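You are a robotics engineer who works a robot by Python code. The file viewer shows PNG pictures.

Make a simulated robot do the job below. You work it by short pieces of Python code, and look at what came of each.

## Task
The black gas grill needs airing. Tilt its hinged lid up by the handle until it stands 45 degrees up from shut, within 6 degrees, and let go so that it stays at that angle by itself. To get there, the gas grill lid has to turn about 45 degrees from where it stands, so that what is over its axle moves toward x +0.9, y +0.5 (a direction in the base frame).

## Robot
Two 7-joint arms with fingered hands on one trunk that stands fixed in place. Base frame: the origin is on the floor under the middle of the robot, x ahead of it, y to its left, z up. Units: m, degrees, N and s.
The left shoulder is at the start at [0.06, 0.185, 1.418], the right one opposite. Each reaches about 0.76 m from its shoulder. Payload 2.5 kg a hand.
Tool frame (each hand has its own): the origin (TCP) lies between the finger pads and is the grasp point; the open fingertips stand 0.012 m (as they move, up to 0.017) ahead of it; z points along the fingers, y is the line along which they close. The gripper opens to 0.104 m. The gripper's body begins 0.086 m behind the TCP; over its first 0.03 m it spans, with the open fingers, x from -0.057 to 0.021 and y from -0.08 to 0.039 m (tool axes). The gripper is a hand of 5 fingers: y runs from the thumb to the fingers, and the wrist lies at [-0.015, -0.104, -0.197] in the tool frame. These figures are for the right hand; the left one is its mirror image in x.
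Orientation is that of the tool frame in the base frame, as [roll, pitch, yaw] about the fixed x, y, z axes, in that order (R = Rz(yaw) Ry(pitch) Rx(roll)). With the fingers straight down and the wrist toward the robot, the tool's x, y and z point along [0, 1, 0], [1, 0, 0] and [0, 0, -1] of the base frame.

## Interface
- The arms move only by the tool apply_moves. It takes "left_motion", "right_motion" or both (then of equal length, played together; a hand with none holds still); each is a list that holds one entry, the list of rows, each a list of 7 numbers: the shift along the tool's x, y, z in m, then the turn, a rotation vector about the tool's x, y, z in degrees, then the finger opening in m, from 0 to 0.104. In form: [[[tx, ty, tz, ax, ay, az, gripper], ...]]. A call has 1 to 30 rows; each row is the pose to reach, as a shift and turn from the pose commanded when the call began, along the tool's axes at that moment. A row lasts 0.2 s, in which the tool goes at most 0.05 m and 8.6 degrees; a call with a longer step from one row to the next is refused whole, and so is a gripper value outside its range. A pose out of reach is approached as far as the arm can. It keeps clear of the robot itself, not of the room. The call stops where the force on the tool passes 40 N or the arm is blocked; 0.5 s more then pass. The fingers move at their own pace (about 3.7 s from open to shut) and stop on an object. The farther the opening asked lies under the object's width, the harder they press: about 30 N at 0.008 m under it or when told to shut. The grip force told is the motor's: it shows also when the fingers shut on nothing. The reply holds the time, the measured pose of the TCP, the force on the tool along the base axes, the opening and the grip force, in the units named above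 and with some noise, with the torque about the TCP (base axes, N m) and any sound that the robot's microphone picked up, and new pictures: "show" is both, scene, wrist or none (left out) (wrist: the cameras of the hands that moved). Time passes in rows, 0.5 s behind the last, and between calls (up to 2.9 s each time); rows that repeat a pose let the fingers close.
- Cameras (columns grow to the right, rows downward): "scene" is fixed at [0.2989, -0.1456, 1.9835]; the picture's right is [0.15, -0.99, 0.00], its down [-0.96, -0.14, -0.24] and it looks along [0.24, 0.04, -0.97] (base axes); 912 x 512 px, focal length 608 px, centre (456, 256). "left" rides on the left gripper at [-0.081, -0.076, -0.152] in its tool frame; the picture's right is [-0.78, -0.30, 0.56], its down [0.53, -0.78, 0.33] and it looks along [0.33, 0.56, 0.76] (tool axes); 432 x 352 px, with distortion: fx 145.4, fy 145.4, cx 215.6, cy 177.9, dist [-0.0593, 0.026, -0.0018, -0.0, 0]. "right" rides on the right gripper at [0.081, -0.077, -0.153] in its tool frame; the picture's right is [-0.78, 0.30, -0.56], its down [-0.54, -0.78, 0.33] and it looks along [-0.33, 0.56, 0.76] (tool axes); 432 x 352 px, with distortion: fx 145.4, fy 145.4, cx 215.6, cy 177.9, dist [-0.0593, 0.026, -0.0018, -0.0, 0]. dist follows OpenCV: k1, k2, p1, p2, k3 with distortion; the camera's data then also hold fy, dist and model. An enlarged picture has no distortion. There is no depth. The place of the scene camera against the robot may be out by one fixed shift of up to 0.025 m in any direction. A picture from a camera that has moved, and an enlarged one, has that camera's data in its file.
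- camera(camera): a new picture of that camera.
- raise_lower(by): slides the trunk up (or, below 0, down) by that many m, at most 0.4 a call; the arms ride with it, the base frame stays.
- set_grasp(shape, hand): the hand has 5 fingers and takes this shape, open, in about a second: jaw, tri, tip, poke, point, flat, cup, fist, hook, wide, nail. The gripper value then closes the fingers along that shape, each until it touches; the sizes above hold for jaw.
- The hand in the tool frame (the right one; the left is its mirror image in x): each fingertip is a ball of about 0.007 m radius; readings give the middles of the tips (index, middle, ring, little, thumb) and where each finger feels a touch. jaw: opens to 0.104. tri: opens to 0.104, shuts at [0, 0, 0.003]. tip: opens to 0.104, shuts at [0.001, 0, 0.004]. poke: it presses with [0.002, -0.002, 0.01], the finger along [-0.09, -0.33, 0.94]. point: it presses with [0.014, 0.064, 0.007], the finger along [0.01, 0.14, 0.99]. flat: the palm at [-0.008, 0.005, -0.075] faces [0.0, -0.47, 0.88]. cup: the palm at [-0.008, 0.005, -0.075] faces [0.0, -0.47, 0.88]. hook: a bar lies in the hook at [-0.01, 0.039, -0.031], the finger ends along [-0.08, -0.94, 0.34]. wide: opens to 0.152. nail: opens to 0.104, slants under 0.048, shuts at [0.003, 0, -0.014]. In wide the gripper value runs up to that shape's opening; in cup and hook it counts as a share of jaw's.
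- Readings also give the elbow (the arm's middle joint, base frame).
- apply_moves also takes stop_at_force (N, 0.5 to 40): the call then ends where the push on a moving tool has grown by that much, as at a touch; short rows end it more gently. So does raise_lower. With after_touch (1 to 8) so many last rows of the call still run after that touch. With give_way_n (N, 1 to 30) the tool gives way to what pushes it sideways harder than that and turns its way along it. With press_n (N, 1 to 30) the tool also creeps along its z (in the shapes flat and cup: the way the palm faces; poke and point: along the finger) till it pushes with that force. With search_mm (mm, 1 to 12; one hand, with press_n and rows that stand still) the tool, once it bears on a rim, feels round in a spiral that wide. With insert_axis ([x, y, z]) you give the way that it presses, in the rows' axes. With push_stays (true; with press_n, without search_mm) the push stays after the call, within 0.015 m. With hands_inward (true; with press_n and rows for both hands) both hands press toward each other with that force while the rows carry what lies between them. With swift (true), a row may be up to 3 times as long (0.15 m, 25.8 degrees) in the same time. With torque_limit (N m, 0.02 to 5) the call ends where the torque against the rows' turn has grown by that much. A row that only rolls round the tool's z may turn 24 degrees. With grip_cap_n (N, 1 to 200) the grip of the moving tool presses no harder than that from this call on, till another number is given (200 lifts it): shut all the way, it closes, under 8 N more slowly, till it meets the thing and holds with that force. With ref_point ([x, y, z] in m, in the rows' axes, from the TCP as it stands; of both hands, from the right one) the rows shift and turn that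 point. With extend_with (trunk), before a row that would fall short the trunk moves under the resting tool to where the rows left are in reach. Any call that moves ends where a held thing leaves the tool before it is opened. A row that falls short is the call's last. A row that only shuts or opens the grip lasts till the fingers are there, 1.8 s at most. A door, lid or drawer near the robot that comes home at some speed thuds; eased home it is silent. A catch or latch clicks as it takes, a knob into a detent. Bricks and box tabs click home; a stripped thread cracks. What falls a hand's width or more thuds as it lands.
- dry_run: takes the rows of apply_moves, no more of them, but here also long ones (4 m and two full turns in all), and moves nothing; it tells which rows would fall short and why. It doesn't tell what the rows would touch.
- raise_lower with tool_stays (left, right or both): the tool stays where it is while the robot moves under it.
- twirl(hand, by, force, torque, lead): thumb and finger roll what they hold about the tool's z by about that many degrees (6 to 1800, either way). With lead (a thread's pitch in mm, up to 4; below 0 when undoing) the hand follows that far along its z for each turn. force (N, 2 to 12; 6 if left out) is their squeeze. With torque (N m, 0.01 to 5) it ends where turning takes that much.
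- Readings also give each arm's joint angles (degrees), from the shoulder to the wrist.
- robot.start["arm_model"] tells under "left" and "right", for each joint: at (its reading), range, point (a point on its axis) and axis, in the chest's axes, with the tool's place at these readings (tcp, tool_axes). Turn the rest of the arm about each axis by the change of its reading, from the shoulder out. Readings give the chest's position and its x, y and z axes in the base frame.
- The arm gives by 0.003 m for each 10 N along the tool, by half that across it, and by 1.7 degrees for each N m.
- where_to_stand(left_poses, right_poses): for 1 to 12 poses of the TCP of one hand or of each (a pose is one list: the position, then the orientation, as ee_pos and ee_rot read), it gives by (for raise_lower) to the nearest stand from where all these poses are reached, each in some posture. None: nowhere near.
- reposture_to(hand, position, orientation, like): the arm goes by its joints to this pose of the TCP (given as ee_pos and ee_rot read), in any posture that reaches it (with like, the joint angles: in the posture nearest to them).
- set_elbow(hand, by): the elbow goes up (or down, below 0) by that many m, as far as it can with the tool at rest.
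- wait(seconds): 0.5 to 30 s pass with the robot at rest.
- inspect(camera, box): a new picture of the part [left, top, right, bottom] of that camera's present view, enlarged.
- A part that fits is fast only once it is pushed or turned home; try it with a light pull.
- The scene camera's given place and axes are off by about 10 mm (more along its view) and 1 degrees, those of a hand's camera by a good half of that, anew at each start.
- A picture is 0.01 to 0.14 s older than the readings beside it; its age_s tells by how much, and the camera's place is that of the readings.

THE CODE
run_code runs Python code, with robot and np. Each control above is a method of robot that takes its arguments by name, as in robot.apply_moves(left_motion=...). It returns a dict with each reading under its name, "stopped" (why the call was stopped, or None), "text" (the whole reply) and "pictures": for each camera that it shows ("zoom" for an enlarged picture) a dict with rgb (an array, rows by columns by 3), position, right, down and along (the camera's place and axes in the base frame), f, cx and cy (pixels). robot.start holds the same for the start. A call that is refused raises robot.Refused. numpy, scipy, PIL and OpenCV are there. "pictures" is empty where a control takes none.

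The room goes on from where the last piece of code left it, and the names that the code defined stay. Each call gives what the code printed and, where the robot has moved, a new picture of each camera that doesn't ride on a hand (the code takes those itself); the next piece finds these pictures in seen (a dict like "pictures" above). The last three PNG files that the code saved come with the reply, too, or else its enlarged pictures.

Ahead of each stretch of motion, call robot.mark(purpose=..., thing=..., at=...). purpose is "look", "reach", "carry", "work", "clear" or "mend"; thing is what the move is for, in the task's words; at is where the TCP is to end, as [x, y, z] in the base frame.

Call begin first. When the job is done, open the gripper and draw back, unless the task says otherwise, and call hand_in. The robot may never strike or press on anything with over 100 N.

Request:
begin()

```text
The code runs in /workdir/runs/start0.
t: 0.0
left_ee_pos: [0.4325, 0.0652, 1.4469]
left_ee_rot: [-179.8, 0.0, 90.0]
left_wrist_force: [0.4, -0.9, 0.0]
left_moment: [0.01, -0.02, 0.0]
left_width: 0.1035
left_gripper_force: 0.1
left_shape: jaw
left_fingertips: [[-0.0059, 0.059, 0.0029], [0.0106, 0.0588, 0.0042], [0.0275, 0.0598, 0.0002], [0.0429, 0.0569, -0.0187], [-0.0001, -0.0587, 0.0023]]
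left_joint angles: [110.1, 29.0, -64.5, 101.6, 78.3, -109.2, 67.2]
left_elbow: [0.2883, 0.297, 1.511]
right_ee_pos: [0.3652, -0.3396, 1.3707]
right_ee_rot: [180.0, 0.0, 90.0]
right_wrist_force: [-0.8, 0.7, 0.2]
right_moment: [-0.01, 0.02, -0.01]
right_width: 0.1038
right_gripper_force: 0.0
right_shape: jaw
right_fingertips: [[0.0057, 0.0579, 0.0026], [-0.0106, 0.0589, 0.0037], [-0.0275, 0.0586, 0.0004], [-0.0425, 0.0571, -0.0191], [0.0005, -0.059, 0.0016]]
right_joint angles: [22.7, 82.8, 18.5, 119.0, 85.9, -97.0, 26.7]
right_elbow: [0.0888, -0.4557, 1.3992]
trunk travel left (down, up): [-0.813, 0.127]
chest position: [-0.0006, 0.0003, 1.4194]
chest axes: [[1.0, 0.0002, 0.0], [-0.0002, 1.0, 0.0], [0.0, 0.0, 1.0]]
at 0 s; pictures: scene
```

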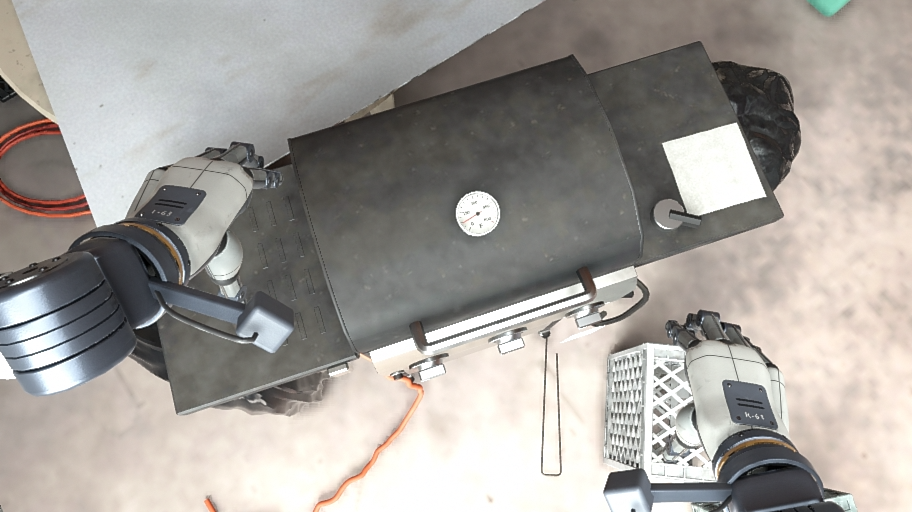

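```python
import numpy as np, cv2, json
from PIL import Image
print(robot.start.keys())
print(robot.start['arm_model'])
P={}
for c in ['scene','left','right']:
    r=robot.camera(camera=c)
    p=r['pictures'][c]; P[c]=p
    print(c,{k:v for k,v in p.items() if k!='rgb'})
    im=Image.fromarray(p['rgb']); im=im.resize((im.width*2,im.height*2),Image.LANCZOS); im.save(f'{c}0.png')
```

```text
dict_keys(['stopped', 'text', 't', 'left_ee_pos', 'left_ee_rot', 'left_wrist_force', 'left_moment', 'left_width', 'left_gripper_force', 'left_shape', 'left_fingertips', 'left_joint angles', 'left_elbow', 'right_ee_pos', 'right_ee_rot', 'right_wrist_force', 'right_moment', 'right_width', 'right_gripper_force', 'right_shape', 'right_fingertips', 'right_joint angles', 'right_elbow', 'trunk travel left (down, up)', 'chest position', 'chest axes', 'pictures', 'arm_model'])
{'left': {'at': [110.07, 29.04, -64.54, 101.56, 78.32, -109.19, 67.25], 'range': [[-66.0, 170.0], [-23.0, 147.0], [-147.0, 147.0], [2.0, 144.0], [-164.0, 164.0], [-115.0, 115.0], [-172.0, 172.0]], 'point': [[0.06, 0.1262, 0.0], [0.06, 0.185, 0.0], [0.1265, 0.2243, 0.0243], [0.287, 0.3003, 0.0921], [0.312, 0.2342, 0.1404], [0.3287, 0.0802, 0.2257], [0.3617, 0.0802, 0.1817]], 'axis': [[0.0, -1.0, 0.0], [-0.3432, 0.0, 0.9393], [-0.8212, -0.4854, -0.3], [0.5058, -0.3758, -0.7765], [-0.0943, 0.8706, -0.4828], [-0.7373, -0.3869, -0.5537], [-0.6007, 0.0007, 0.7994]], 'slides': [False, False, False, False, False, False, False], 'tcp': [0.4328, 0.0651, 0.0283], 'tool_axes': [[0.0003, 1.0, -0.0007], [1.0, -0.0003, -0.0013], [-0.0013, -0.0007, -1.0]]}, 'right': {'at': [22.73, 82.8, 18.51, 119.03, 85.87, -96.98, 26.73], 'range': [[-66.0, 170.0], [-23.0, 147.0], [-147.0, 147.0], [2.0, 144.0], [-164.0, 164.0], [-115.0, 115.0], [-172.0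, 172.0]], 'point': [[0.06, -0.1262, 0.0], [0.06, -0.185, 0.0], [0.0639, -0.2654, -0.0094], [0.0881, -0.4537, -0.0181], [0.1491, -0.4343, 0.0387], [0.2613, -0.3553, 0.1502], [0.2944, -0.3553, 0.1063]], 'axis': [[0.0, -1.0, 0.0], [-0.9223, 0.0, -0.3864], [0.0484, -0.9921, -0.1156], [-0.6563, -0.1189, 0.745], [0.6348, 0.4466, 0.6305], [0.3594, -0.8931, 0.2707], [0.6018, 0.0, -0.7987]], 'slides': [False, False, False, False, False, False, False], 'tcp': [0.3658, -0.3403, -0.0471], 'tool_axes': [[-0.0002, 1.0, -0.0001], [1.0, 0.0002, 0.0], [0.0, -0.0001, -1.0]]}}
scene {'position': array([ 0.2989, -0.1456,  1.9835]), 'right': array([ 0.1489, -0.9889,  0.    ]), 'down': array([-0.959 , -0.1444, -0.2439]), 'along': array([ 0.2412,  0.0363, -0.9698]), 'f': 607.8, 'cx': 456.0, 'cy': 256.0, 'age_s': 0.014}
left {'position': array([ 0.3573, -0.0158,  1.6006]), 'right': array([-0.2983, -0.775 , -0.5571]), 'down': array([-0.7756,  0.5369, -0.3317]), 'along': array([ 0.5562,  0.3332, -0.7613]), 'f': 145.4, 'cx': 215.6, 'cy': 177.9, 'fy': 145.4, 'dist': array([-0.0593,  0.026 , -0.0018, -0.    ,  0.    ]), 'model': 'radial', 'age_s': 0.02}
right {'position': array([ 0.2896, -0.2582,  1.523 ]), 'right': array([ 0.2965, -0.7753,  0.5578]), 'down': array([-0.7773, -0.5352, -0.3307]), 'along': array([ 0.5549, -0.3355, -0.7613]), 'f': 145.4, 'cx': 215.6, 'cy': 177.9, 'fy': 145.4, 'dist': array([-0.0593,  0.026 , -0.0018, -0.    ,  0.    ]), 'model': 'radial', 'age_s': 0.013}
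at 0 s; pictures: scene0.png, left0.png, right0.png
```

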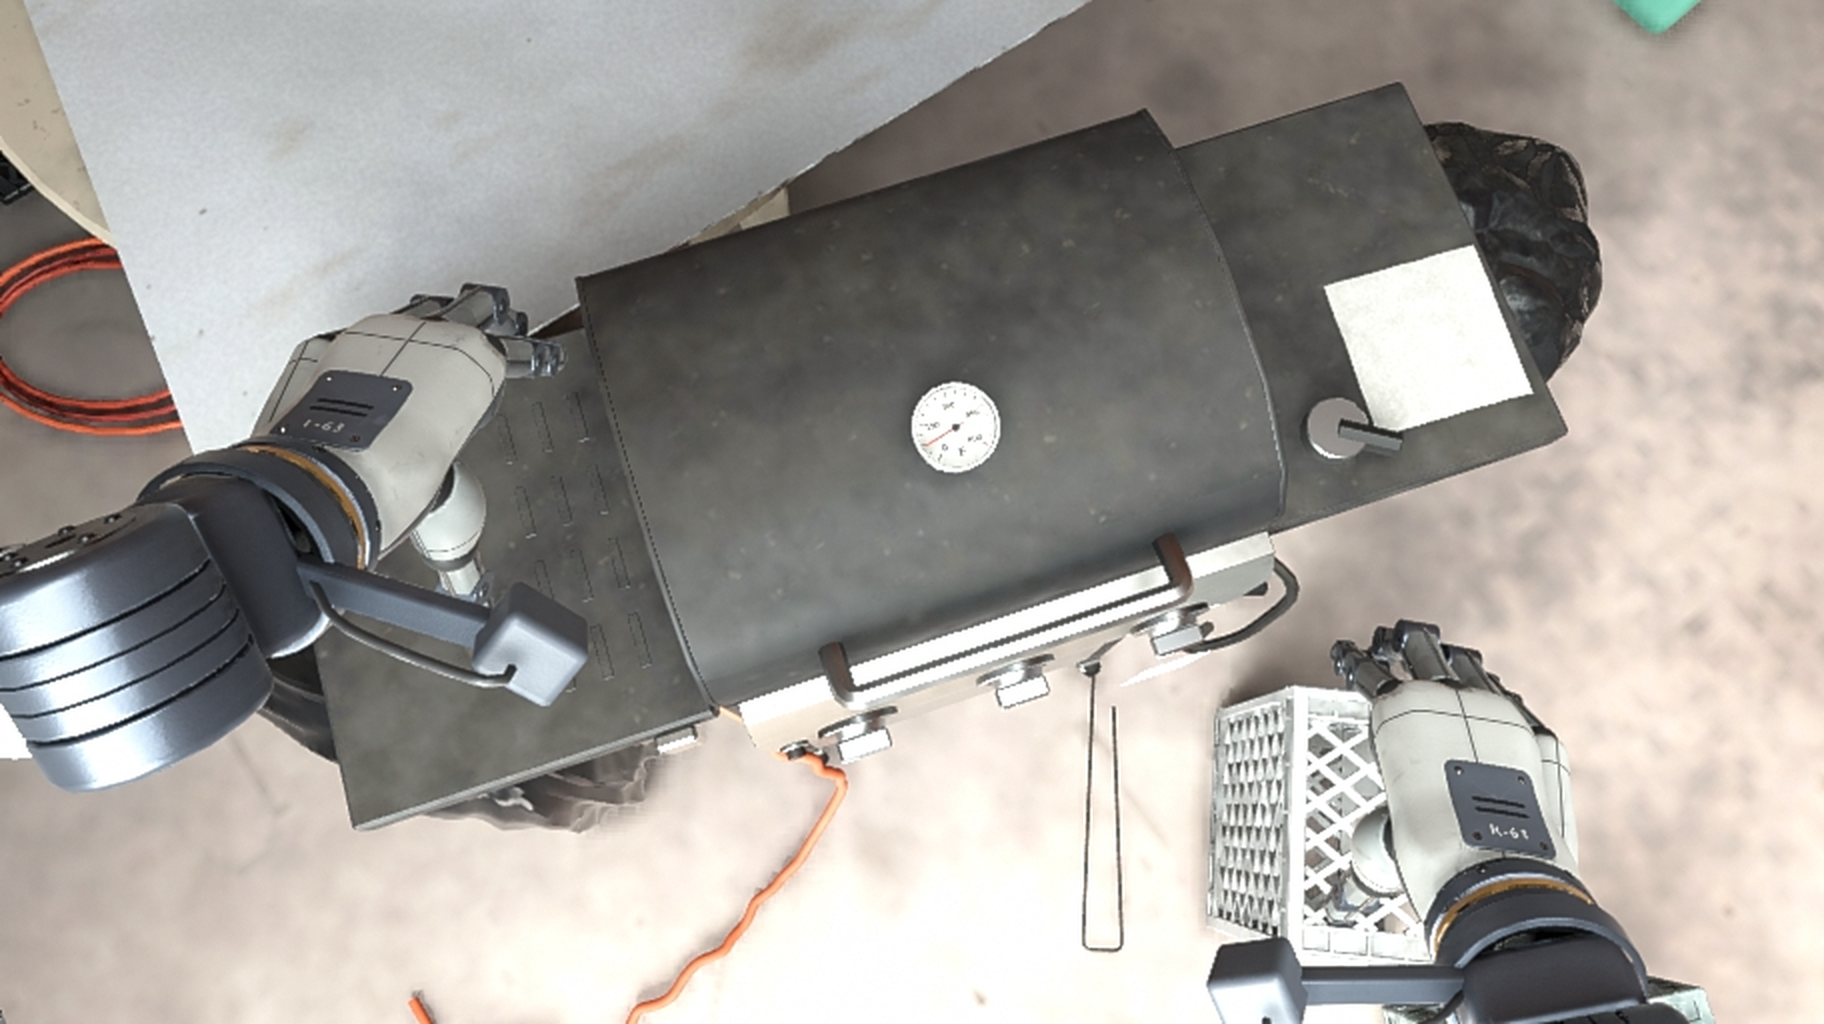

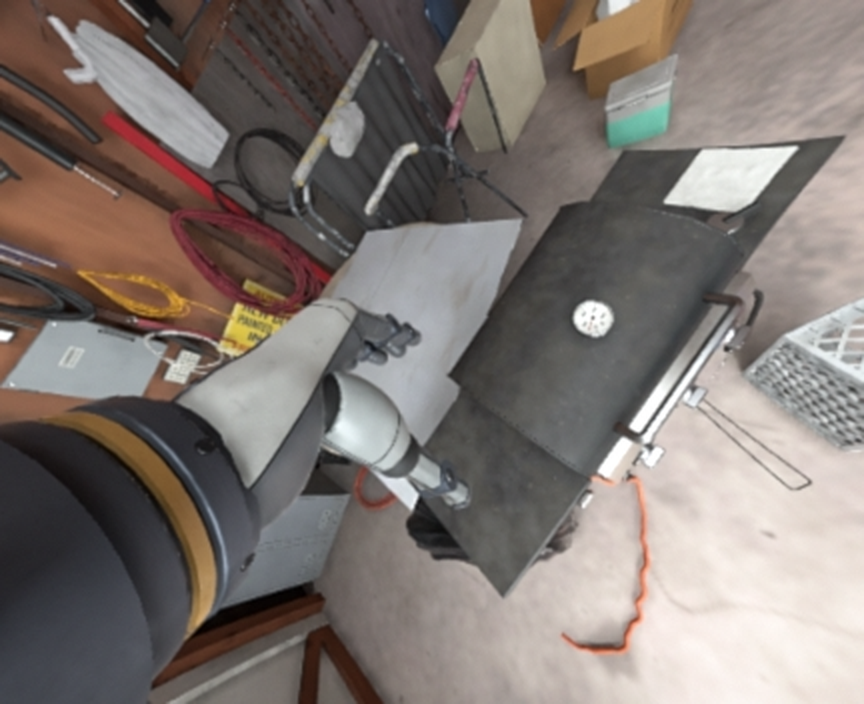

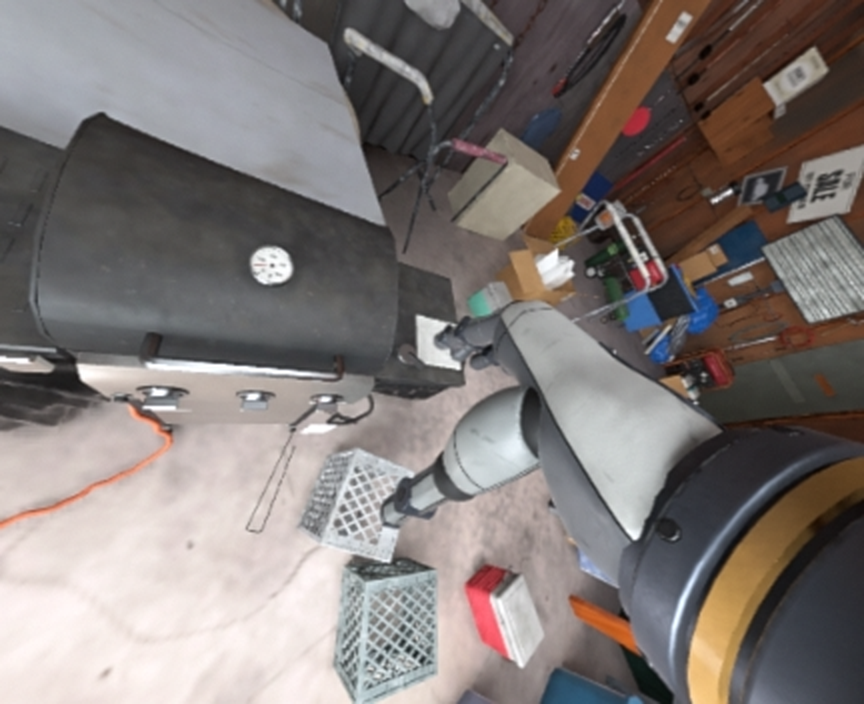

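```python
Z={}
def zoom(cam,box,name,scale=1):
    r=robot.inspect(camera=cam,box=box)
    p=r['pictures']['zoom']; Z[name]=p
    print(name,p['rgb'].shape,{k:v for k,v in p.items() if k!='rgb'})
    im=Image.fromarray(p['rgb'])
    if scale!=1: im=im.resize((int(im.width*scale),int(im.height*scale)),Image.LANCZOS)
    im.save(name+'.png'); return p
zoom('scene',[340,220,680,410],'s1')
zoom('left',[210,80,400,270],'l1',2)
zoom('right',[0,40,220,230],'r1',2)
```

```text
s1 (512, 912, 3) {'position': array([ 0.2989, -0.1456,  1.9835]), 'right': array([ 0.1489, -0.9889,  0.    ]), 'down': array([-0.959 , -0.1444, -0.2439]), 'along': array([ 0.2412,  0.0363, -0.9698]), 'f': 1630.2, 'cx': 311.2, 'cy': 97.7, 'age_s': 0.014}
l1 (349, 432, 3) {'position': array([ 0.3573, -0.0158,  1.6006]), 'right': array([-0.2983, -0.775 , -0.5571]), 'down': array([-0.7756,  0.5369, -0.3317]), 'along': array([ 0.5562,  0.3332, -0.7613]), 'f': 258.9, 'cx': 52.4, 'cy': 179.1, 'age_s': 0.02}
r1 (349, 432, 3) {'position': array([ 0.2896, -0.2582,  1.523 ]), 'right': array([ 0.2965, -0.7753,  0.5578]), 'down': array([-0.7773, -0.5352, -0.3307]), 'along': array([ 0.5549, -0.3355, -0.7613]), 'f': 259.5, 'cx': 404.1, 'cy': 253.1, 'age_s': 0.013}
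at 0 s; pictures: s1.png, l1.png, r1.png
```

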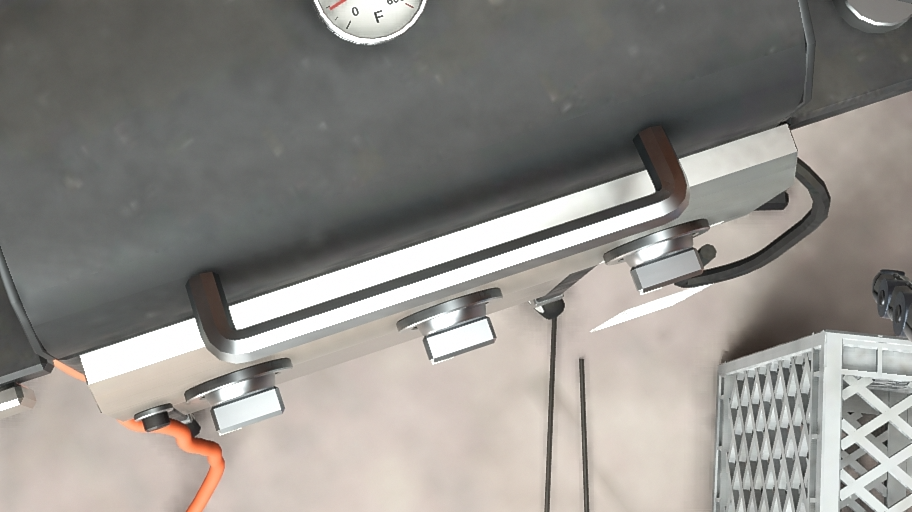

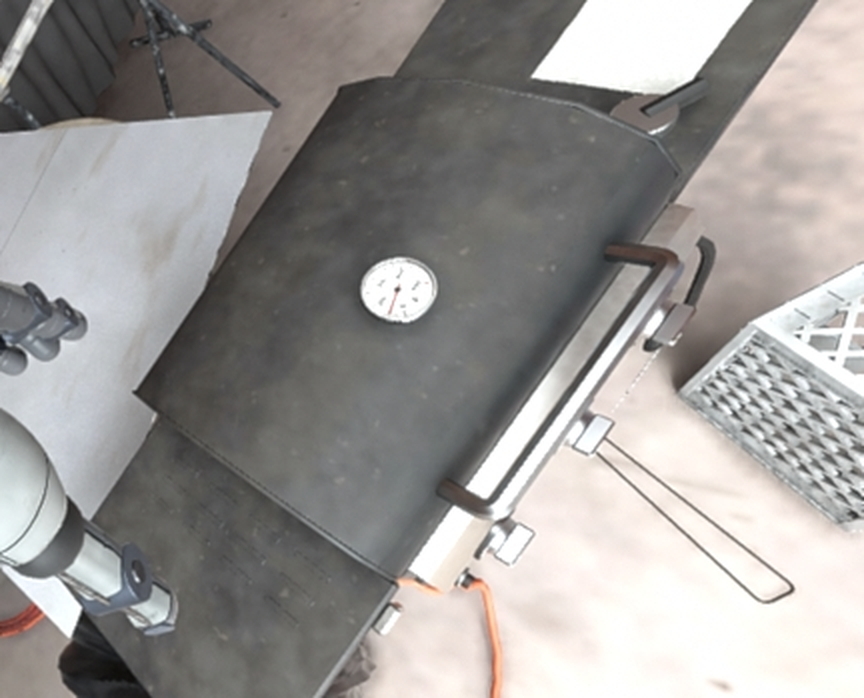

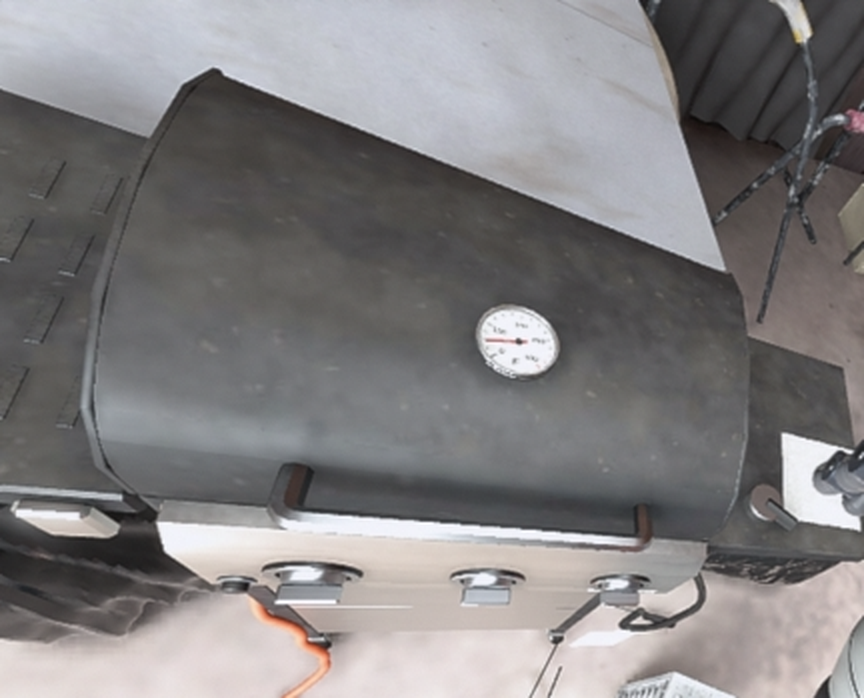

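```python
def ray(p,u,v):
    if 'dist' in p:
        K=np.array([[p['f'],0,p['cx']],[0,p.get('fy',p['f']),p['cy']],[0,0,1]])
        x,y=cv2.undistortPoints(np.array([[[u,v]]],float),K,np.array(p['dist']))[0,0]
    else: x=(u-p['cx'])/p['f']; y=(v-p['cy'])/p['f']
    d=np.array(p['right'])*x+np.array(p['down'])*y+np.array(p['along'])
    return np.array(p['position']),d/np.linalg.norm(d)
def proj(p,X):
    d=np.array(X)-p['position']; z=d@p['along']; x=d@p['right']/z; y=d@p['down']/z
    if 'dist' in p:
        k1,k2,p1,p2,k3=p['dist']; r2=x*x+y*y; s=1+k1*r2+k2*r2**2+k3*r2**3
        x,y=x*s+2*p1*x*y+p2*(r2+2*x*x),y*s+p1*(r2+2*y*y)+2*p2*x*y
    return np.array([p['cx']+p['f']*x,p['cy']+p['f']*y])
def tri(obs):
    A=np.zeros((3,3));b=np.zeros(3);rs=[]
    for p,u,v in obs:
        o,d=ray(p,u,v);M=np.eye(3)-np.outer(d,d);A+=M;b+=M@o;rs.append((o,M))
    X=np.linalg.solve(A,b)
    return X,[round(float(np.linalg.norm(M@(X-o))),4) for o,M in rs]
np.set_printoptions(precision=4,suppress=True)
def h(a,b): return ((a+.5)/2-.5,(b+.5)/2-.5)
pts={
'gauge':[(P['scene'],*h(956,427)),(Z['l1'],*h(397,290)),(Z['r1'],*h(519,341))],
'postL':[(Z['s1'],202,280),(Z['l1'],*h(443,488)),(Z['r1'],*h(297,470))],
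'postR':[(Z['s1'],650,134),(Z['l1'],*h(609,252)),(Z['r1'],*h(641,509))],
'cornL':[(Z['s1'],226,346),(Z['l1'],*h(490,511)),(Z['r1'],*h(283,515))],
'cornR':[(Z['s1'],672,203),(Z['l1'],*h(672,262)),(Z['r1'],*h(643,542))],
'backL':[(P['scene'],*h(579,279)),(Z['l1'],*h(134,392)),(Z['r1'],*h(215,69))],
'backR':[(P['scene'],*h(1145,110)),(Z['l1'],*h(340,87)),(Z['r1'],*h(730,272))],
'panelL':[(Z['s1'],81,354),(Z['l1'],*h(408,571)),(Z['r1'],*h(161,503))],
'panelR':[(Z['s1'],788,124),(Z['l1'],*h(673,203)),(Z['r1'],*h(708,543))],
'knobM':[(Z['s1'],460,338),(Z['l1'],*h(595,433)),(Z['r1'],*h(486,596))],
'lidFL':[(Z['s1'],48,358),(Z['l1'],*h(396,581)),(Z['r1'],*h(150,507))],
}
X={}
for k,o in pts.items():
    X[k],e=tri(o); print(k,X[k],e, tri(o[1:])[0], tri(o[:2])[0],tri([o[0],o[2]])[0])
```

```text
gauge [ 0.6239 -0.1222  1.0197] [0.014, 0.0125, 0.0043] [ 0.6371 -0.1151  1.0035] [ 0.6368 -0.1263  0.9905] [ 0.6022 -0.1314  1.0539]
postL [ 0.4402 -0.0437  0.9216] [0.0134, 0.0132, 0.0041] [ 0.4478 -0.0361  0.9065] [ 0.4564 -0.0422  0.8076] [ 0.4252 -0.0581  0.9713]
postR [ 0.588  -0.3228  0.9028] [0.0179, 0.012, 0.0072] [ 0.5973 -0.3179  0.894 ] [ 0.6035 -0.3424  0.8489] [ 0.5524 -0.3149  0.9862]
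cornL [ 0.4003 -0.0663  0.9303] [0.0143, 0.0143, 0.0053] [ 0.407  -0.0593  0.9182] [ 0.4126 -0.0685  0.8037] [ 0.3861 -0.0806  0.988 ]
cornR [ 0.5411 -0.3411  0.9215] [0.0176, 0.0121, 0.006] [ 0.5519 -0.3385  0.9106] [ 0.5506 -0.358   0.8775] [ 0.5045 -0.3281  1.0203]
backL [0.7156 0.2228 0.9873] [0.0061, 0.0102, 0.0078] [0.7285 0.2371 0.97  ] [0.6844 0.1959 1.0575] [0.7095 0.2183 0.9884]
backR [ 0.9678 -0.2474  0.9761] [0.0175, 0.01, 0.0082] [ 0.9766 -0.2397  0.9699] [ 0.9965 -0.2595  0.9416] [ 0.9438 -0.2507  0.9996]
panelL [0.3853 0.0403 0.8309] [0.0127, 0.014, 0.0064] [0.3905 0.0505 0.8128] [0.406  0.0736 0.5304] [0.3742 0.022  0.8814]
panelR [ 0.6333 -0.4386  0.82  ] [0.0174, 0.0103, 0.0073] [ 0.6435 -0.4359  0.8113] [ 0.6464 -0.4603  0.7711] [ 0.5941 -0.4184  0.9124]
knobM [ 0.4499 -0.2279  0.7409] [0.0152, 0.0129, 0.0064] [ 0.4565 -0.223   0.7342] [ 0.4605 -0.2444  0.6557] [ 0.4237 -0.2283  0.8683]
lidFL [0.3834 0.0673 0.779 ] [0.0101, 0.0122, 0.0044] [0.3884 0.074  0.7665] [0.3971 0.0963 0.56  ] [0.3743 0.0545 0.8147]
at 0 s; pictures: none, as the robot has not moved
```

```python
zoom('scene',[190,110,400,228],'s2',1.5)
zoom('scene',[520,30,730,148],'s3',1.5)
zoom('scene',[590,295,900,470],'s4',1.5)
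```

```text
s2 (512, 912, 3) {'position': array([ 0.2989, -0.1456,  1.9835]), 'right': array([ 0.1489, -0.9889,  0.    ]), 'down': array([-0.959 , -0.1444, -0.2439]), 'along': array([ 0.2412,  0.0363, -0.9698]), 'f': 2637.0, 'cx': 1154.6, 'cy': 633.5, 'age_s': 0.014}
s3 (512, 912, 3) {'position': array([ 0.2989, -0.1456,  1.9835]), 'right': array([ 0.1489, -0.9889,  0.    ]), 'down': array([-0.959 , -0.1444, -0.2439]), 'along': array([ 0.2412,  0.0363, -0.9698]), 'f': 2637.0, 'cx': -277.3, 'cy': 980.6, 'age_s': 0.014}
s4 (512, 912, 3) {'position': array([ 0.2989, -0.1456,  1.9835]), 'right': array([ 0.1489, -0.9889,  0.    ]), 'down': array([-0.959 , -0.1444, -0.2439]), 'along': array([ 0.2412,  0.0363, -0.9698]), 'f': 1778.1, 'cx': -389.5, 'cy': -114.1, 'age_s': 0.014}
at 0 s; pictures: s2.png, s3.png, s4.png
```

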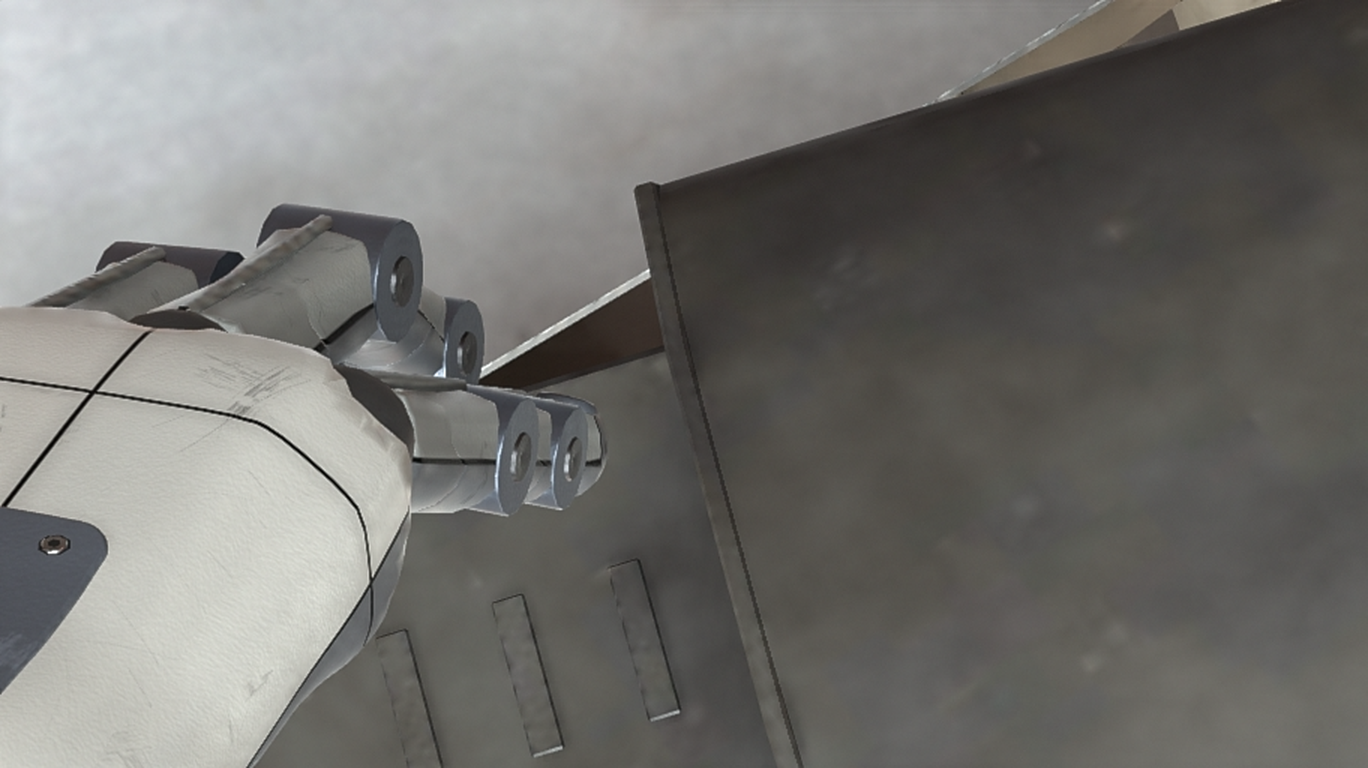

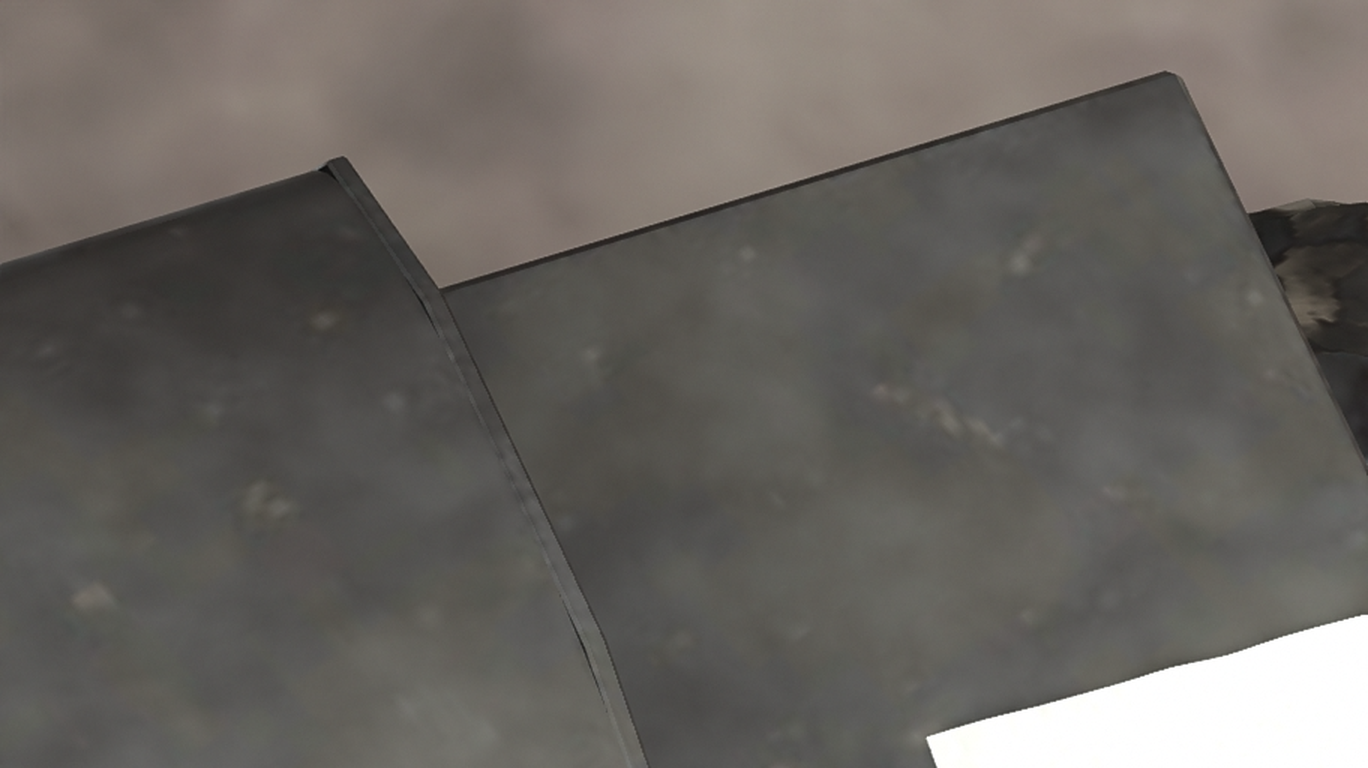

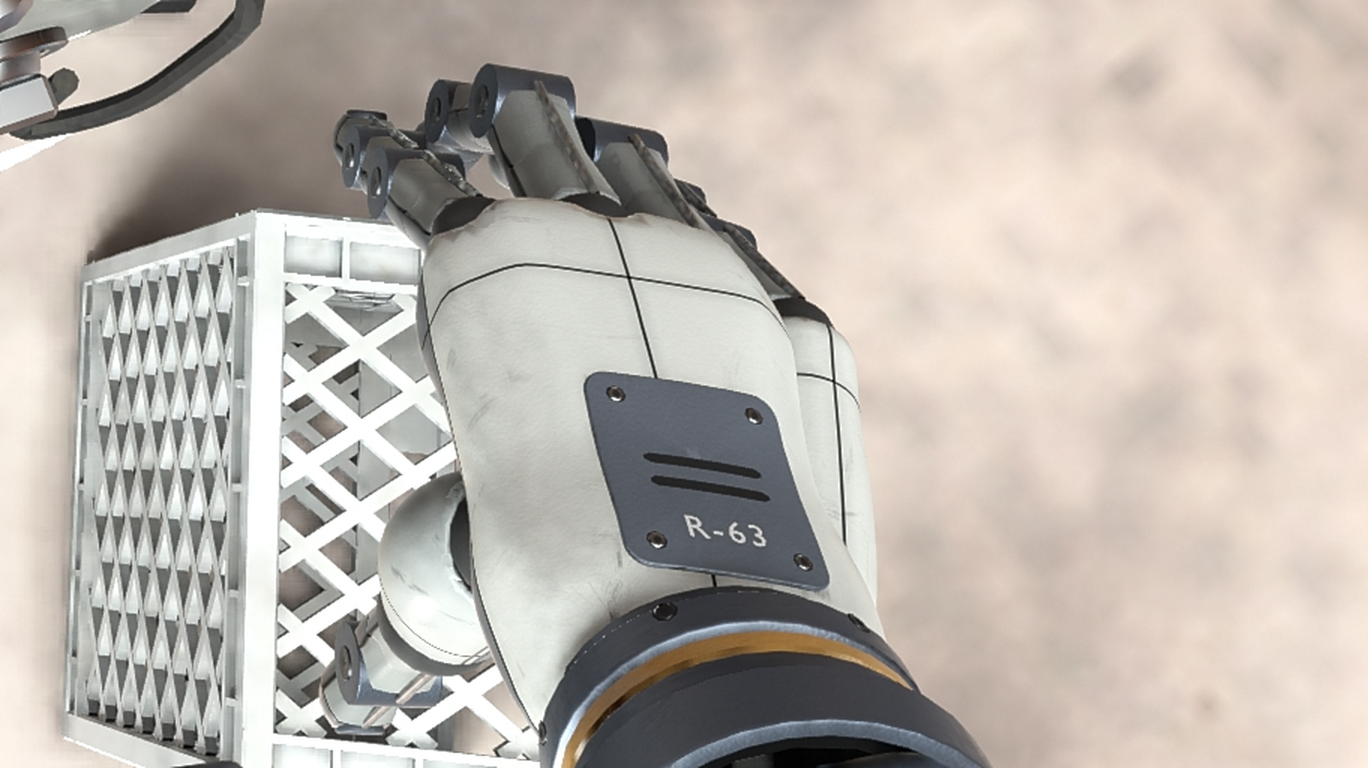

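```python
zoom('scene',[90,175,330,310],'s5',1.5)
zoom('right',[150,130,290,290],'r2',2)
zoom('left',[150,130,290,290],'l2',2)
```

```text
s5 (512, 912, 3) {'position': array([ 0.2989, -0.1456,  1.9835]), 'right': array([ 0.1489, -0.9889,  0.    ]), 'down': array([-0.959 , -0.1444, -0.2439]), 'along': array([ 0.2412,  0.0363, -0.9698]), 'f': 2305.0, 'cx': 1389.0, 'cy': 307.2, 'age_s': 0.014}
r2 (349, 432, 3) {'position': array([ 0.2896, -0.2582,  1.523 ]), 'right': array([ 0.2965, -0.7753,  0.5578]), 'down': array([-0.7773, -0.5352, -0.3307]), 'along': array([ 0.5549, -0.3355, -0.7613]), 'f': 307.6, 'cx': 206.1, 'cy': 103.0, 'age_s': 0.013}
l2 (349, 432, 3) {'position': array([ 0.3573, -0.0158,  1.6006]), 'right': array([-0.2983, -0.775 , -0.5571]), 'down': array([-0.7756,  0.5369, -0.3317]), 'along': array([ 0.5562,  0.3332, -0.7613]), 'f': 307.6, 'cx': 206.1, 'cy': 103.0, 'age_s': 0.02}
at 0 s; pictures: s5.png, r2.png, l2.png
```

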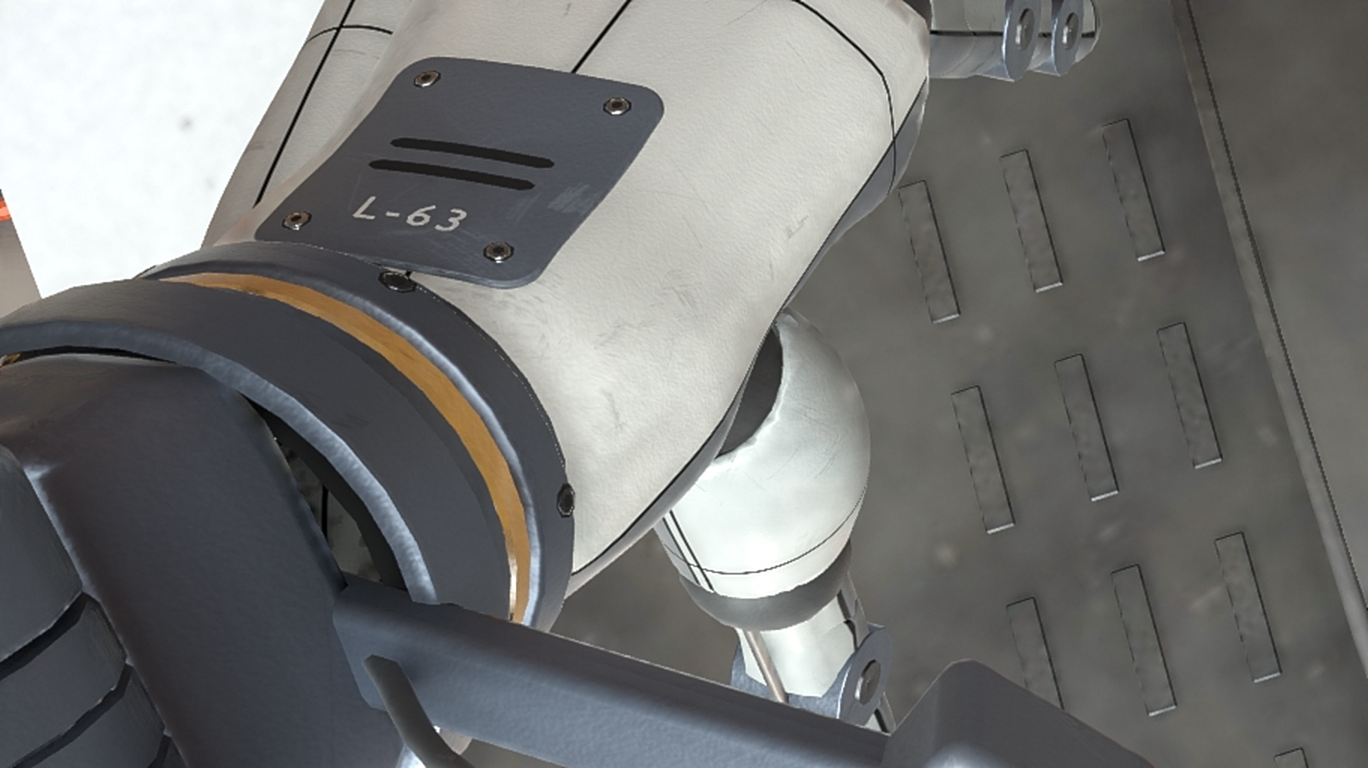

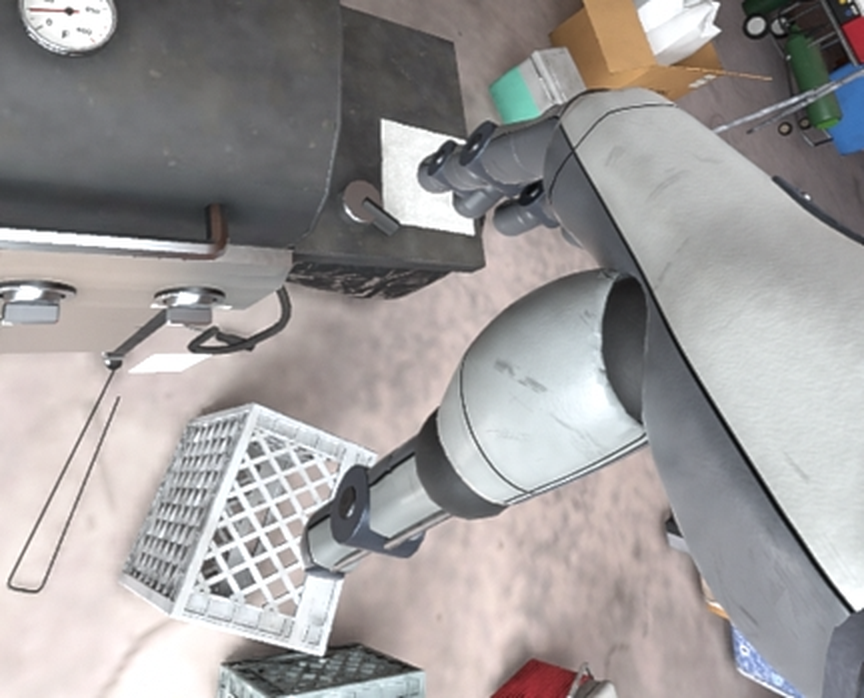

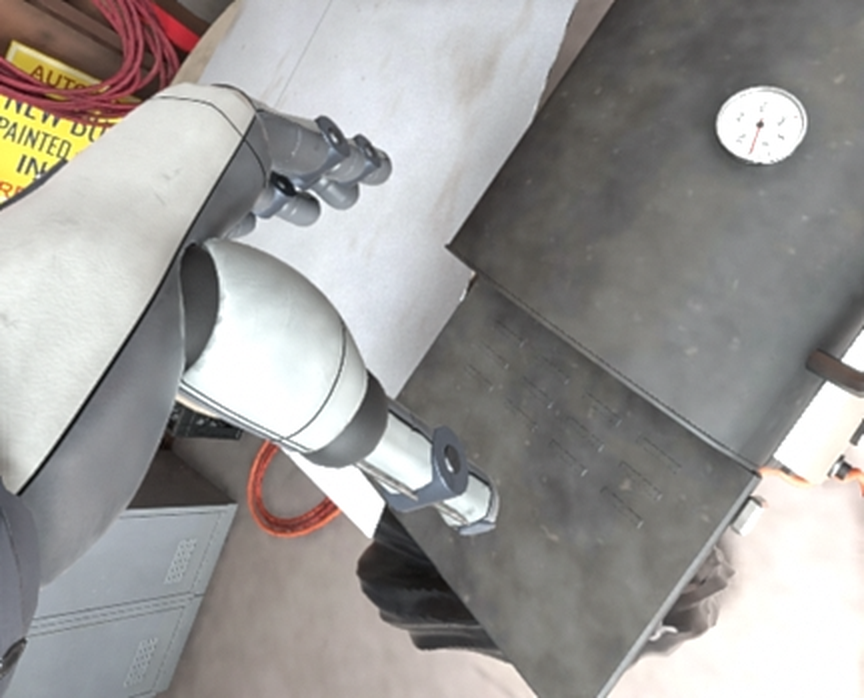

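```python
from scipy.spatial.transform import Rotation as Rot
from scipy.optimize import least_squares
def g(a,b,s=1.5): return ((a+.5)/s-.5,(b+.5)/s-.5)
st=robot.start
def pose(r,hand): return np.array(r[hand+'_ee_pos']),Rot.from_euler('xyz',r[hand+'_ee_rot'],degrees=True).as_matrix()
for k,p in list(Z.items()): p['cam']={'s':'scene','l':'left','r':'right'}[k[0]]
for k,p in P.items(): p['cam']=k
def corr(p,c):
    q=dict(p); M=np.array([p['right'],p['down'],p['along']]).T
    q['position']=p['position']+M@c[:3]
    M2=M@Rot.from_rotvec(c[3:]).as_matrix()
    q['right'],q['down'],q['along']=M2.T
    return q
pts['backL'][0]=(Z['s2'],*g(640,185)); pts['backR'][0]=(Z['s3'],*g(340,158))
pts['paperBL']=[(Z['s3'],*g(927,737)),(Z['l1'],*h(532,76)),(Z['r2'],*h(382,120))]
pts['paperFR']=[(P['scene'],*h(1533,392)),(P['left'],*h(798,146)),(Z['r2'],*h(474,235))]
pts['shelfBR']=[(Z['s3'],*g(1175,73)),(P['left'],*h(624,151)),(Z['r2'],*h(454,42))]
pts['shelfFR']=[(P['scene'],*h(1566,433)),(P['left'],*h(844,136)),(Z['r2'],*h(485,267))]
pts['crateT']=[(Z['s4'],*g(257,210)),(Z['l1'],*h(752,322)),(Z['r2'],*h(254,404))]
pts['wire1']=[(P['scene'],*h(1085,947)),(Z['l1'],*h(763,602)),(Z['r2'],*h(10,587))]
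pts['wire2']=[(P['scene'],*h(1121,948)),(Z['l1'],*h(793,590)),(Z['r2'],*h(40,590))]
pts['cordEnd']=[(P['scene'],*h(414,997)),(P['left'],*h(564,635))]
pts['shelfFL']=[(P['scene'],*h(355,829)),(P['left'],*h(504,597))]
pL,RL=pose(st,'left'); pR,RR=pose(st,'right')
RL=Rot.from_euler('xyz',[180,0,90],degrees=True).as_matrix()
# hand points, in right tool frame (mirrored for left)
hp={
'idxDIP':[('R',Z['s4'],*g(349,160)),('L',Z['s2'],*g(573,457)),('R',Z['r2'],*h(441,158)),('L',Z['l2'],*h(367,151))],
'idxPIP':[('R',Z['s4'],*g(374,184)),('L',Z['s2'],*g(521,457)),('R',Z['r2'],*h(476,143)),('L',Z['l2'],*h(333,135))],
'thIP':[('R',Z['s4'],*g(344,661)),('L',Z['s5'],*g(868,682)),('R',Z['r2'],*h(347,502)),('L',Z['l2'],*h(452,459))],
'sc1':[('R',Z['s4'],*g(616,394)),('L',Z['s5'],*g(617,105))],
'sc2':[('R',Z['s4'],*g(753,416)),('L',Z['s5'],*g(427,78))],
'sc3':[('R',Z['s4'],*g(656,540)),('L',Z['s5'],*g(498,252))],
'sc4':[('R',Z['s4'],*g(803,562)),('L',Z['s5'],*g(296,220))],
}
known=[('R',Z['r2'],*h(433,176),[.006,.059,.003]),('L',Z['l2'],*h(376,167),[.006,.059,.003]),
('R',Z['r2'],*h(468,203),[-.0106,.059,.004]),('L',Z['l2'],*h(344,194),[-.0106,.059,.004]),
('R',Z['r2'],*h(509,220),[-.0275,.0595,.0]),('L',Z['l2'],*h(306,211),[-.0275,.0595,.0]),
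('R',Z['s4'],*g(360,143),[.006,.059,.003]),('L',Z['s2'],*g(560,447),[.006,.059,.003])]
def hw(s,x): return pR+RR@x if s=='R' else pL+RL@(np.array(x)*[-1,1,1])
cams=['scene','left','right']
def BA(pts,verbose=True):
    keys=list(pts); hk=list(hp)
    x0=np.concatenate([np.zeros(18)]+[tri(pts[k])[0] for k in keys]+[[0,0.02,-0.05]]*len(hk))
    def res(x,lab=None):
        C={c:x[6*i:6*i+6] for i,c in enumerate(cams)}
        r=[C['scene']/np.array([.015,.015,.02,.015,.015,.015])]+[C[c]/np.array([.004]*3+[.008]*3) for c in cams[1:]]
        Xs={k:x[18+3*i:21+3*i] for i,k in enumerate(keys)}
        for k in keys:
            for p,u,v in pts[k]:
                s=max(0.6,p['f']*0.0018)*(2 if k[:4] in('post','corn','lidF') else 1)
                e=(proj(corr(p,C[p['cam']]),Xs[k])-[u,v])/s; r.append(e)
                if lab is not None: lab.append((k,p['cam'],e))
        o=18+3*len(keys)
        for i,k in enumerate(hk):
            for s_,p,u,v in hp[k]:
                W=hw(s_,x[o+3*i:o+3*i+3]); s=p['f']*0.001/np.linalg.norm(W-p['position'])
                e=(proj(corr(p,C[p['cam']]),W)-[u,v])/s; r.append(e)
                if lab is not None: lab.append((k,p['cam'],e))
        for s_,p,u,v,t in known:
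            W=hw(s_,np.array(t)); s=p['f']*0.0015/np.linalg.norm(W-p['position'])
            e=(proj(corr(p,C[p['cam']]),W)-[u,v])/s; r.append(e)
            if lab is not None: lab.append(('tip',p['cam'],e))
        for a,b in [('postL','postR'),('cornL','cornR'),('backL','backR'),('panelL','panelR'),('shelfBR','shelfFR'),('paperBL','paperFR')]:
            r.append([(Xs[a][2]-Xs[b][2])/0.003])
        r.append([(Xs['wire1'][2]-0.003)/0.005,(Xs['wire2'][2]-0.003)/0.005])
        return np.concatenate(r)
    sol=least_squares(res,x0,loss='soft_l1')
    lab=[];res(sol.x,lab)
    cov=np.linalg.pinv(sol.jac.T@sol.jac); sd=np.sqrt(np.diag(cov))
    C={c:sol.x[6*i:6*i+6] for i,c in enumerate(cams)}
    Xs={k:sol.x[18+3*i:21+3*i] for i,k in enumerate(keys)}
    if verbose:
        print(sol.cost,C)
        for i,k in enumerate(keys): print(k,Xs[k],sd[18+3*i:21+3*i])
        print([l for l in lab if np.abs(l[2]).max()>1.5])
        print(sol.x[18+3*len(keys):].reshape(-1,3))
    return C,Xs
C,X=BA(pts)
for a,b in [('postL','postR'),('cornL','cornR'),('backL','backR'),('panelL','panelR')]:
    d=X[a]-X[b]; print(a,np.linalg.norm(d),np.degrees(np.arctan2(d[1],d[0]))-90)
```

```text
16.671079330644115 {'scene': array([-0.0083, -0.0178,  0.0202, -0.0086, -0.0009, -0.0055]), 'left': array([ 0.0017,  0.003 , -0.0148,  0.0015,  0.0081, -0.0021]), 'right': array([ 0.0042, -0.0027, -0.0011, -0.0029, -0.0017,  0.0122])}
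gauge [ 0.6183 -0.123   1.0361] [0.0036 0.0016 0.0055]
postL [ 0.4376 -0.0467  0.9474] [0.0033 0.0023 0.0075]
postR [ 0.5733 -0.3124  0.9471] [0.0043 0.0032 0.0076]
cornL [ 0.3982 -0.0689  0.9626] [0.0031 0.0021 0.0071]
cornR [ 0.5299 -0.3309  0.9629] [0.0038 0.0032 0.0072]
backL [0.7142 0.2191 0.9955] [0.0041 0.0034 0.006 ]
backR [ 0.951  -0.2454  0.996 ] [0.0061 0.0025 0.0062]
panelL [0.3831 0.0334 0.8685] [0.0034 0.0026 0.0069]
panelR [ 0.6147 -0.4225  0.8697] [0.0042 0.0037 0.007 ]
knobM [ 0.4418 -0.2223  0.8011] [0.0037 0.0025 0.0085]
lidFL [0.3817 0.0574 0.8201] [0.0038 0.0042 0.0117]
paperBL [ 0.8732 -0.4594  0.8608] [0.0061 0.0038 0.0073]
paperFR [ 0.7953 -0.6636  0.8602] [0.0055 0.0053 0.0073]
shelfBR [ 1.1149 -0.5207  0.8552] [0.0085 0.0044 0.0078]
shelfFR [ 0.7612 -0.6996  0.8547] [0.0052 0.0058 0.0077]
crateT [ 0.5414 -0.5919  0.4166] [0.006  0.0071 0.0152]
wire1 [ 0.1554 -0.4284  0.0023] [0.0078 0.0051 0.005 ]
wire2 [ 0.1621 -0.4807  0.0029] [0.0078 0.0053 0.0049]
cordEnd [-0.0522  0.5285  0.1106] [0.0214 0.0322 0.0866]
shelfFL [0.2226 0.3632 0.8267] [0.0061 0.0192 0.0417]
[('wire2', 'left', array([ 0.0056, -1.6286]))]
[[ 0.0142  0.0522 -0.0146]
 [ 0.0164  0.0437 -0.0383]
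 [ 0.009  -0.0527 -0.0183]
 [-0.0023  0.0011 -0.1153]
 [-0.0267  0.0011 -0.1148]
 [-0.0025 -0.0238 -0.1333]
 [-0.0273 -0.0235 -0.1328]]
postL 0.29833694156217716 27.05812555693663
cornL 0.29319362784800473 26.69023699681155
backL 0.5214173286857731 27.012439078026944
panelL 0.5113495893556455 26.928264705116177
at 0 s; pictures: none, as the robot has not moved
```

```python
yaw=np.radians(27.0); U=np.array([np.cos(yaw),np.sin(yaw),0]); W=np.array([-np.sin(yaw),np.cos(yaw),0]); ZZ=np.array([0,0,1.])
def uwz(x): return np.array([x@U,x@W,x[2]])
def xyz(a): return a[0]*U+a[1]*W+a[2]*ZZ
for k in X: print(k,uwz(X[k]))
def Rp(p):
    p=np.radians(p); z=np.cos(p)*U-np.sin(p)*ZZ; y=np.sin(p)*U+np.cos(p)*ZZ
    return np.array([np.cross(y,z),y,z]).T
def eul(R): return list(Rot.from_matrix(R).as_euler('xyz',degrees=True))
def row(p0,R0,p,R,gr): return [*map(float,R0.T@(p-p0)),*map(float,Rot.from_matrix(R0.T@R).as_rotvec(degrees=True)),float(gr)]
H=xyz([0.3226,-0.385,0.95]); A=xyz([0.76,-0.385,0.87])
def arc(p,R,A,a):
    Q=Rot.from_rotvec(W*np.radians(a)).as_matrix(); return A+Q@(p-A),Q@R
for pit in [30,40,50]:
    Rg=Rp(pit); pre=H-0.10*Rg[:,2]
    ps=[(pre,Rg),(H,Rg)]+[arc(H,Rg,A,a) for a in (15,30,45,50)]
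    e,Re=arc(H,Rg,A,45); ps.append((e-0.1*Re[:,2],Re))
    print(pit,robot.where_to_stand(right_poses=[[*map(float,p),*map(float,eul(R))] for p,R in ps])['text'])
    print(robot.dry_run(right_motion=[[row(pR,RR,p,R,0.06) for p,R in ps]])['text'])
```

```text
gauge [ 0.4951 -0.3903  1.0361]
postL [ 0.3687 -0.2403  0.9474]
postR [ 0.369  -0.5386  0.9471]
cornL [ 0.3235 -0.2422  0.9626]
cornR [ 0.3219 -0.5354  0.9629]
backL [ 0.7358 -0.129   0.9955]
backR [ 0.7359 -0.6504  0.996 ]
panelL [ 0.3565 -0.1442  0.8685]
panelR [ 0.3558 -0.6555  0.8697]
knobM [ 0.2927 -0.3986  0.8011]
lidFL [ 0.3661 -0.1222  0.8201]
paperBL [ 0.5694 -0.8058  0.8608]
paperFR [ 0.4073 -0.9523  0.8602]
shelfBR [ 0.757  -0.9701  0.8552]
shelfFR [ 0.3606 -0.9689  0.8547]
crateT [ 0.2137 -0.7732  0.4166]
wire1 [-0.056  -0.4523  0.0023]
wire2 [-0.0738 -0.5019  0.0029]
cordEnd [0.1934 0.4946 0.1106]
shelfFL [0.3632 0.2225 0.8267]
30 by: -0.1
every row is in reach
right fingertips at the last pose, as now bent (base frame): [[0.652, -0.094, 1.345], [0.661, -0.109, 1.344], [0.668, -0.124, 1.348], [0.668, -0.141, 1.366], [0.554, -0.151, 1.316]]
40 by: None
every row is in reach
right fingertips at the last pose, as now bent (base frame): [[0.669, -0.086, 1.338], [0.677, -0.1, 1.337], [0.685, -0.116, 1.341], [0.688, -0.131, 1.36], [0.567, -0.144, 1.329]]
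50 by: None
right hand would fall short: row 6 (row 6: the arm is stretched; short by 0.013 m and 2.0 degrees; another posture of the arm reaches the last pose; with extend_with the robot looks for a place from which the rows are in reach)
right fingertips at the last pose, as now bent (base frame): [[0.684, -0.078, 1.328], [0.692, -0.093, 1.327], [0.7, -0.108, 1.331], [0.707, -0.121, 1.35], [0.583, -0.136, 1.339]]
at 0 s; pictures: scene
```

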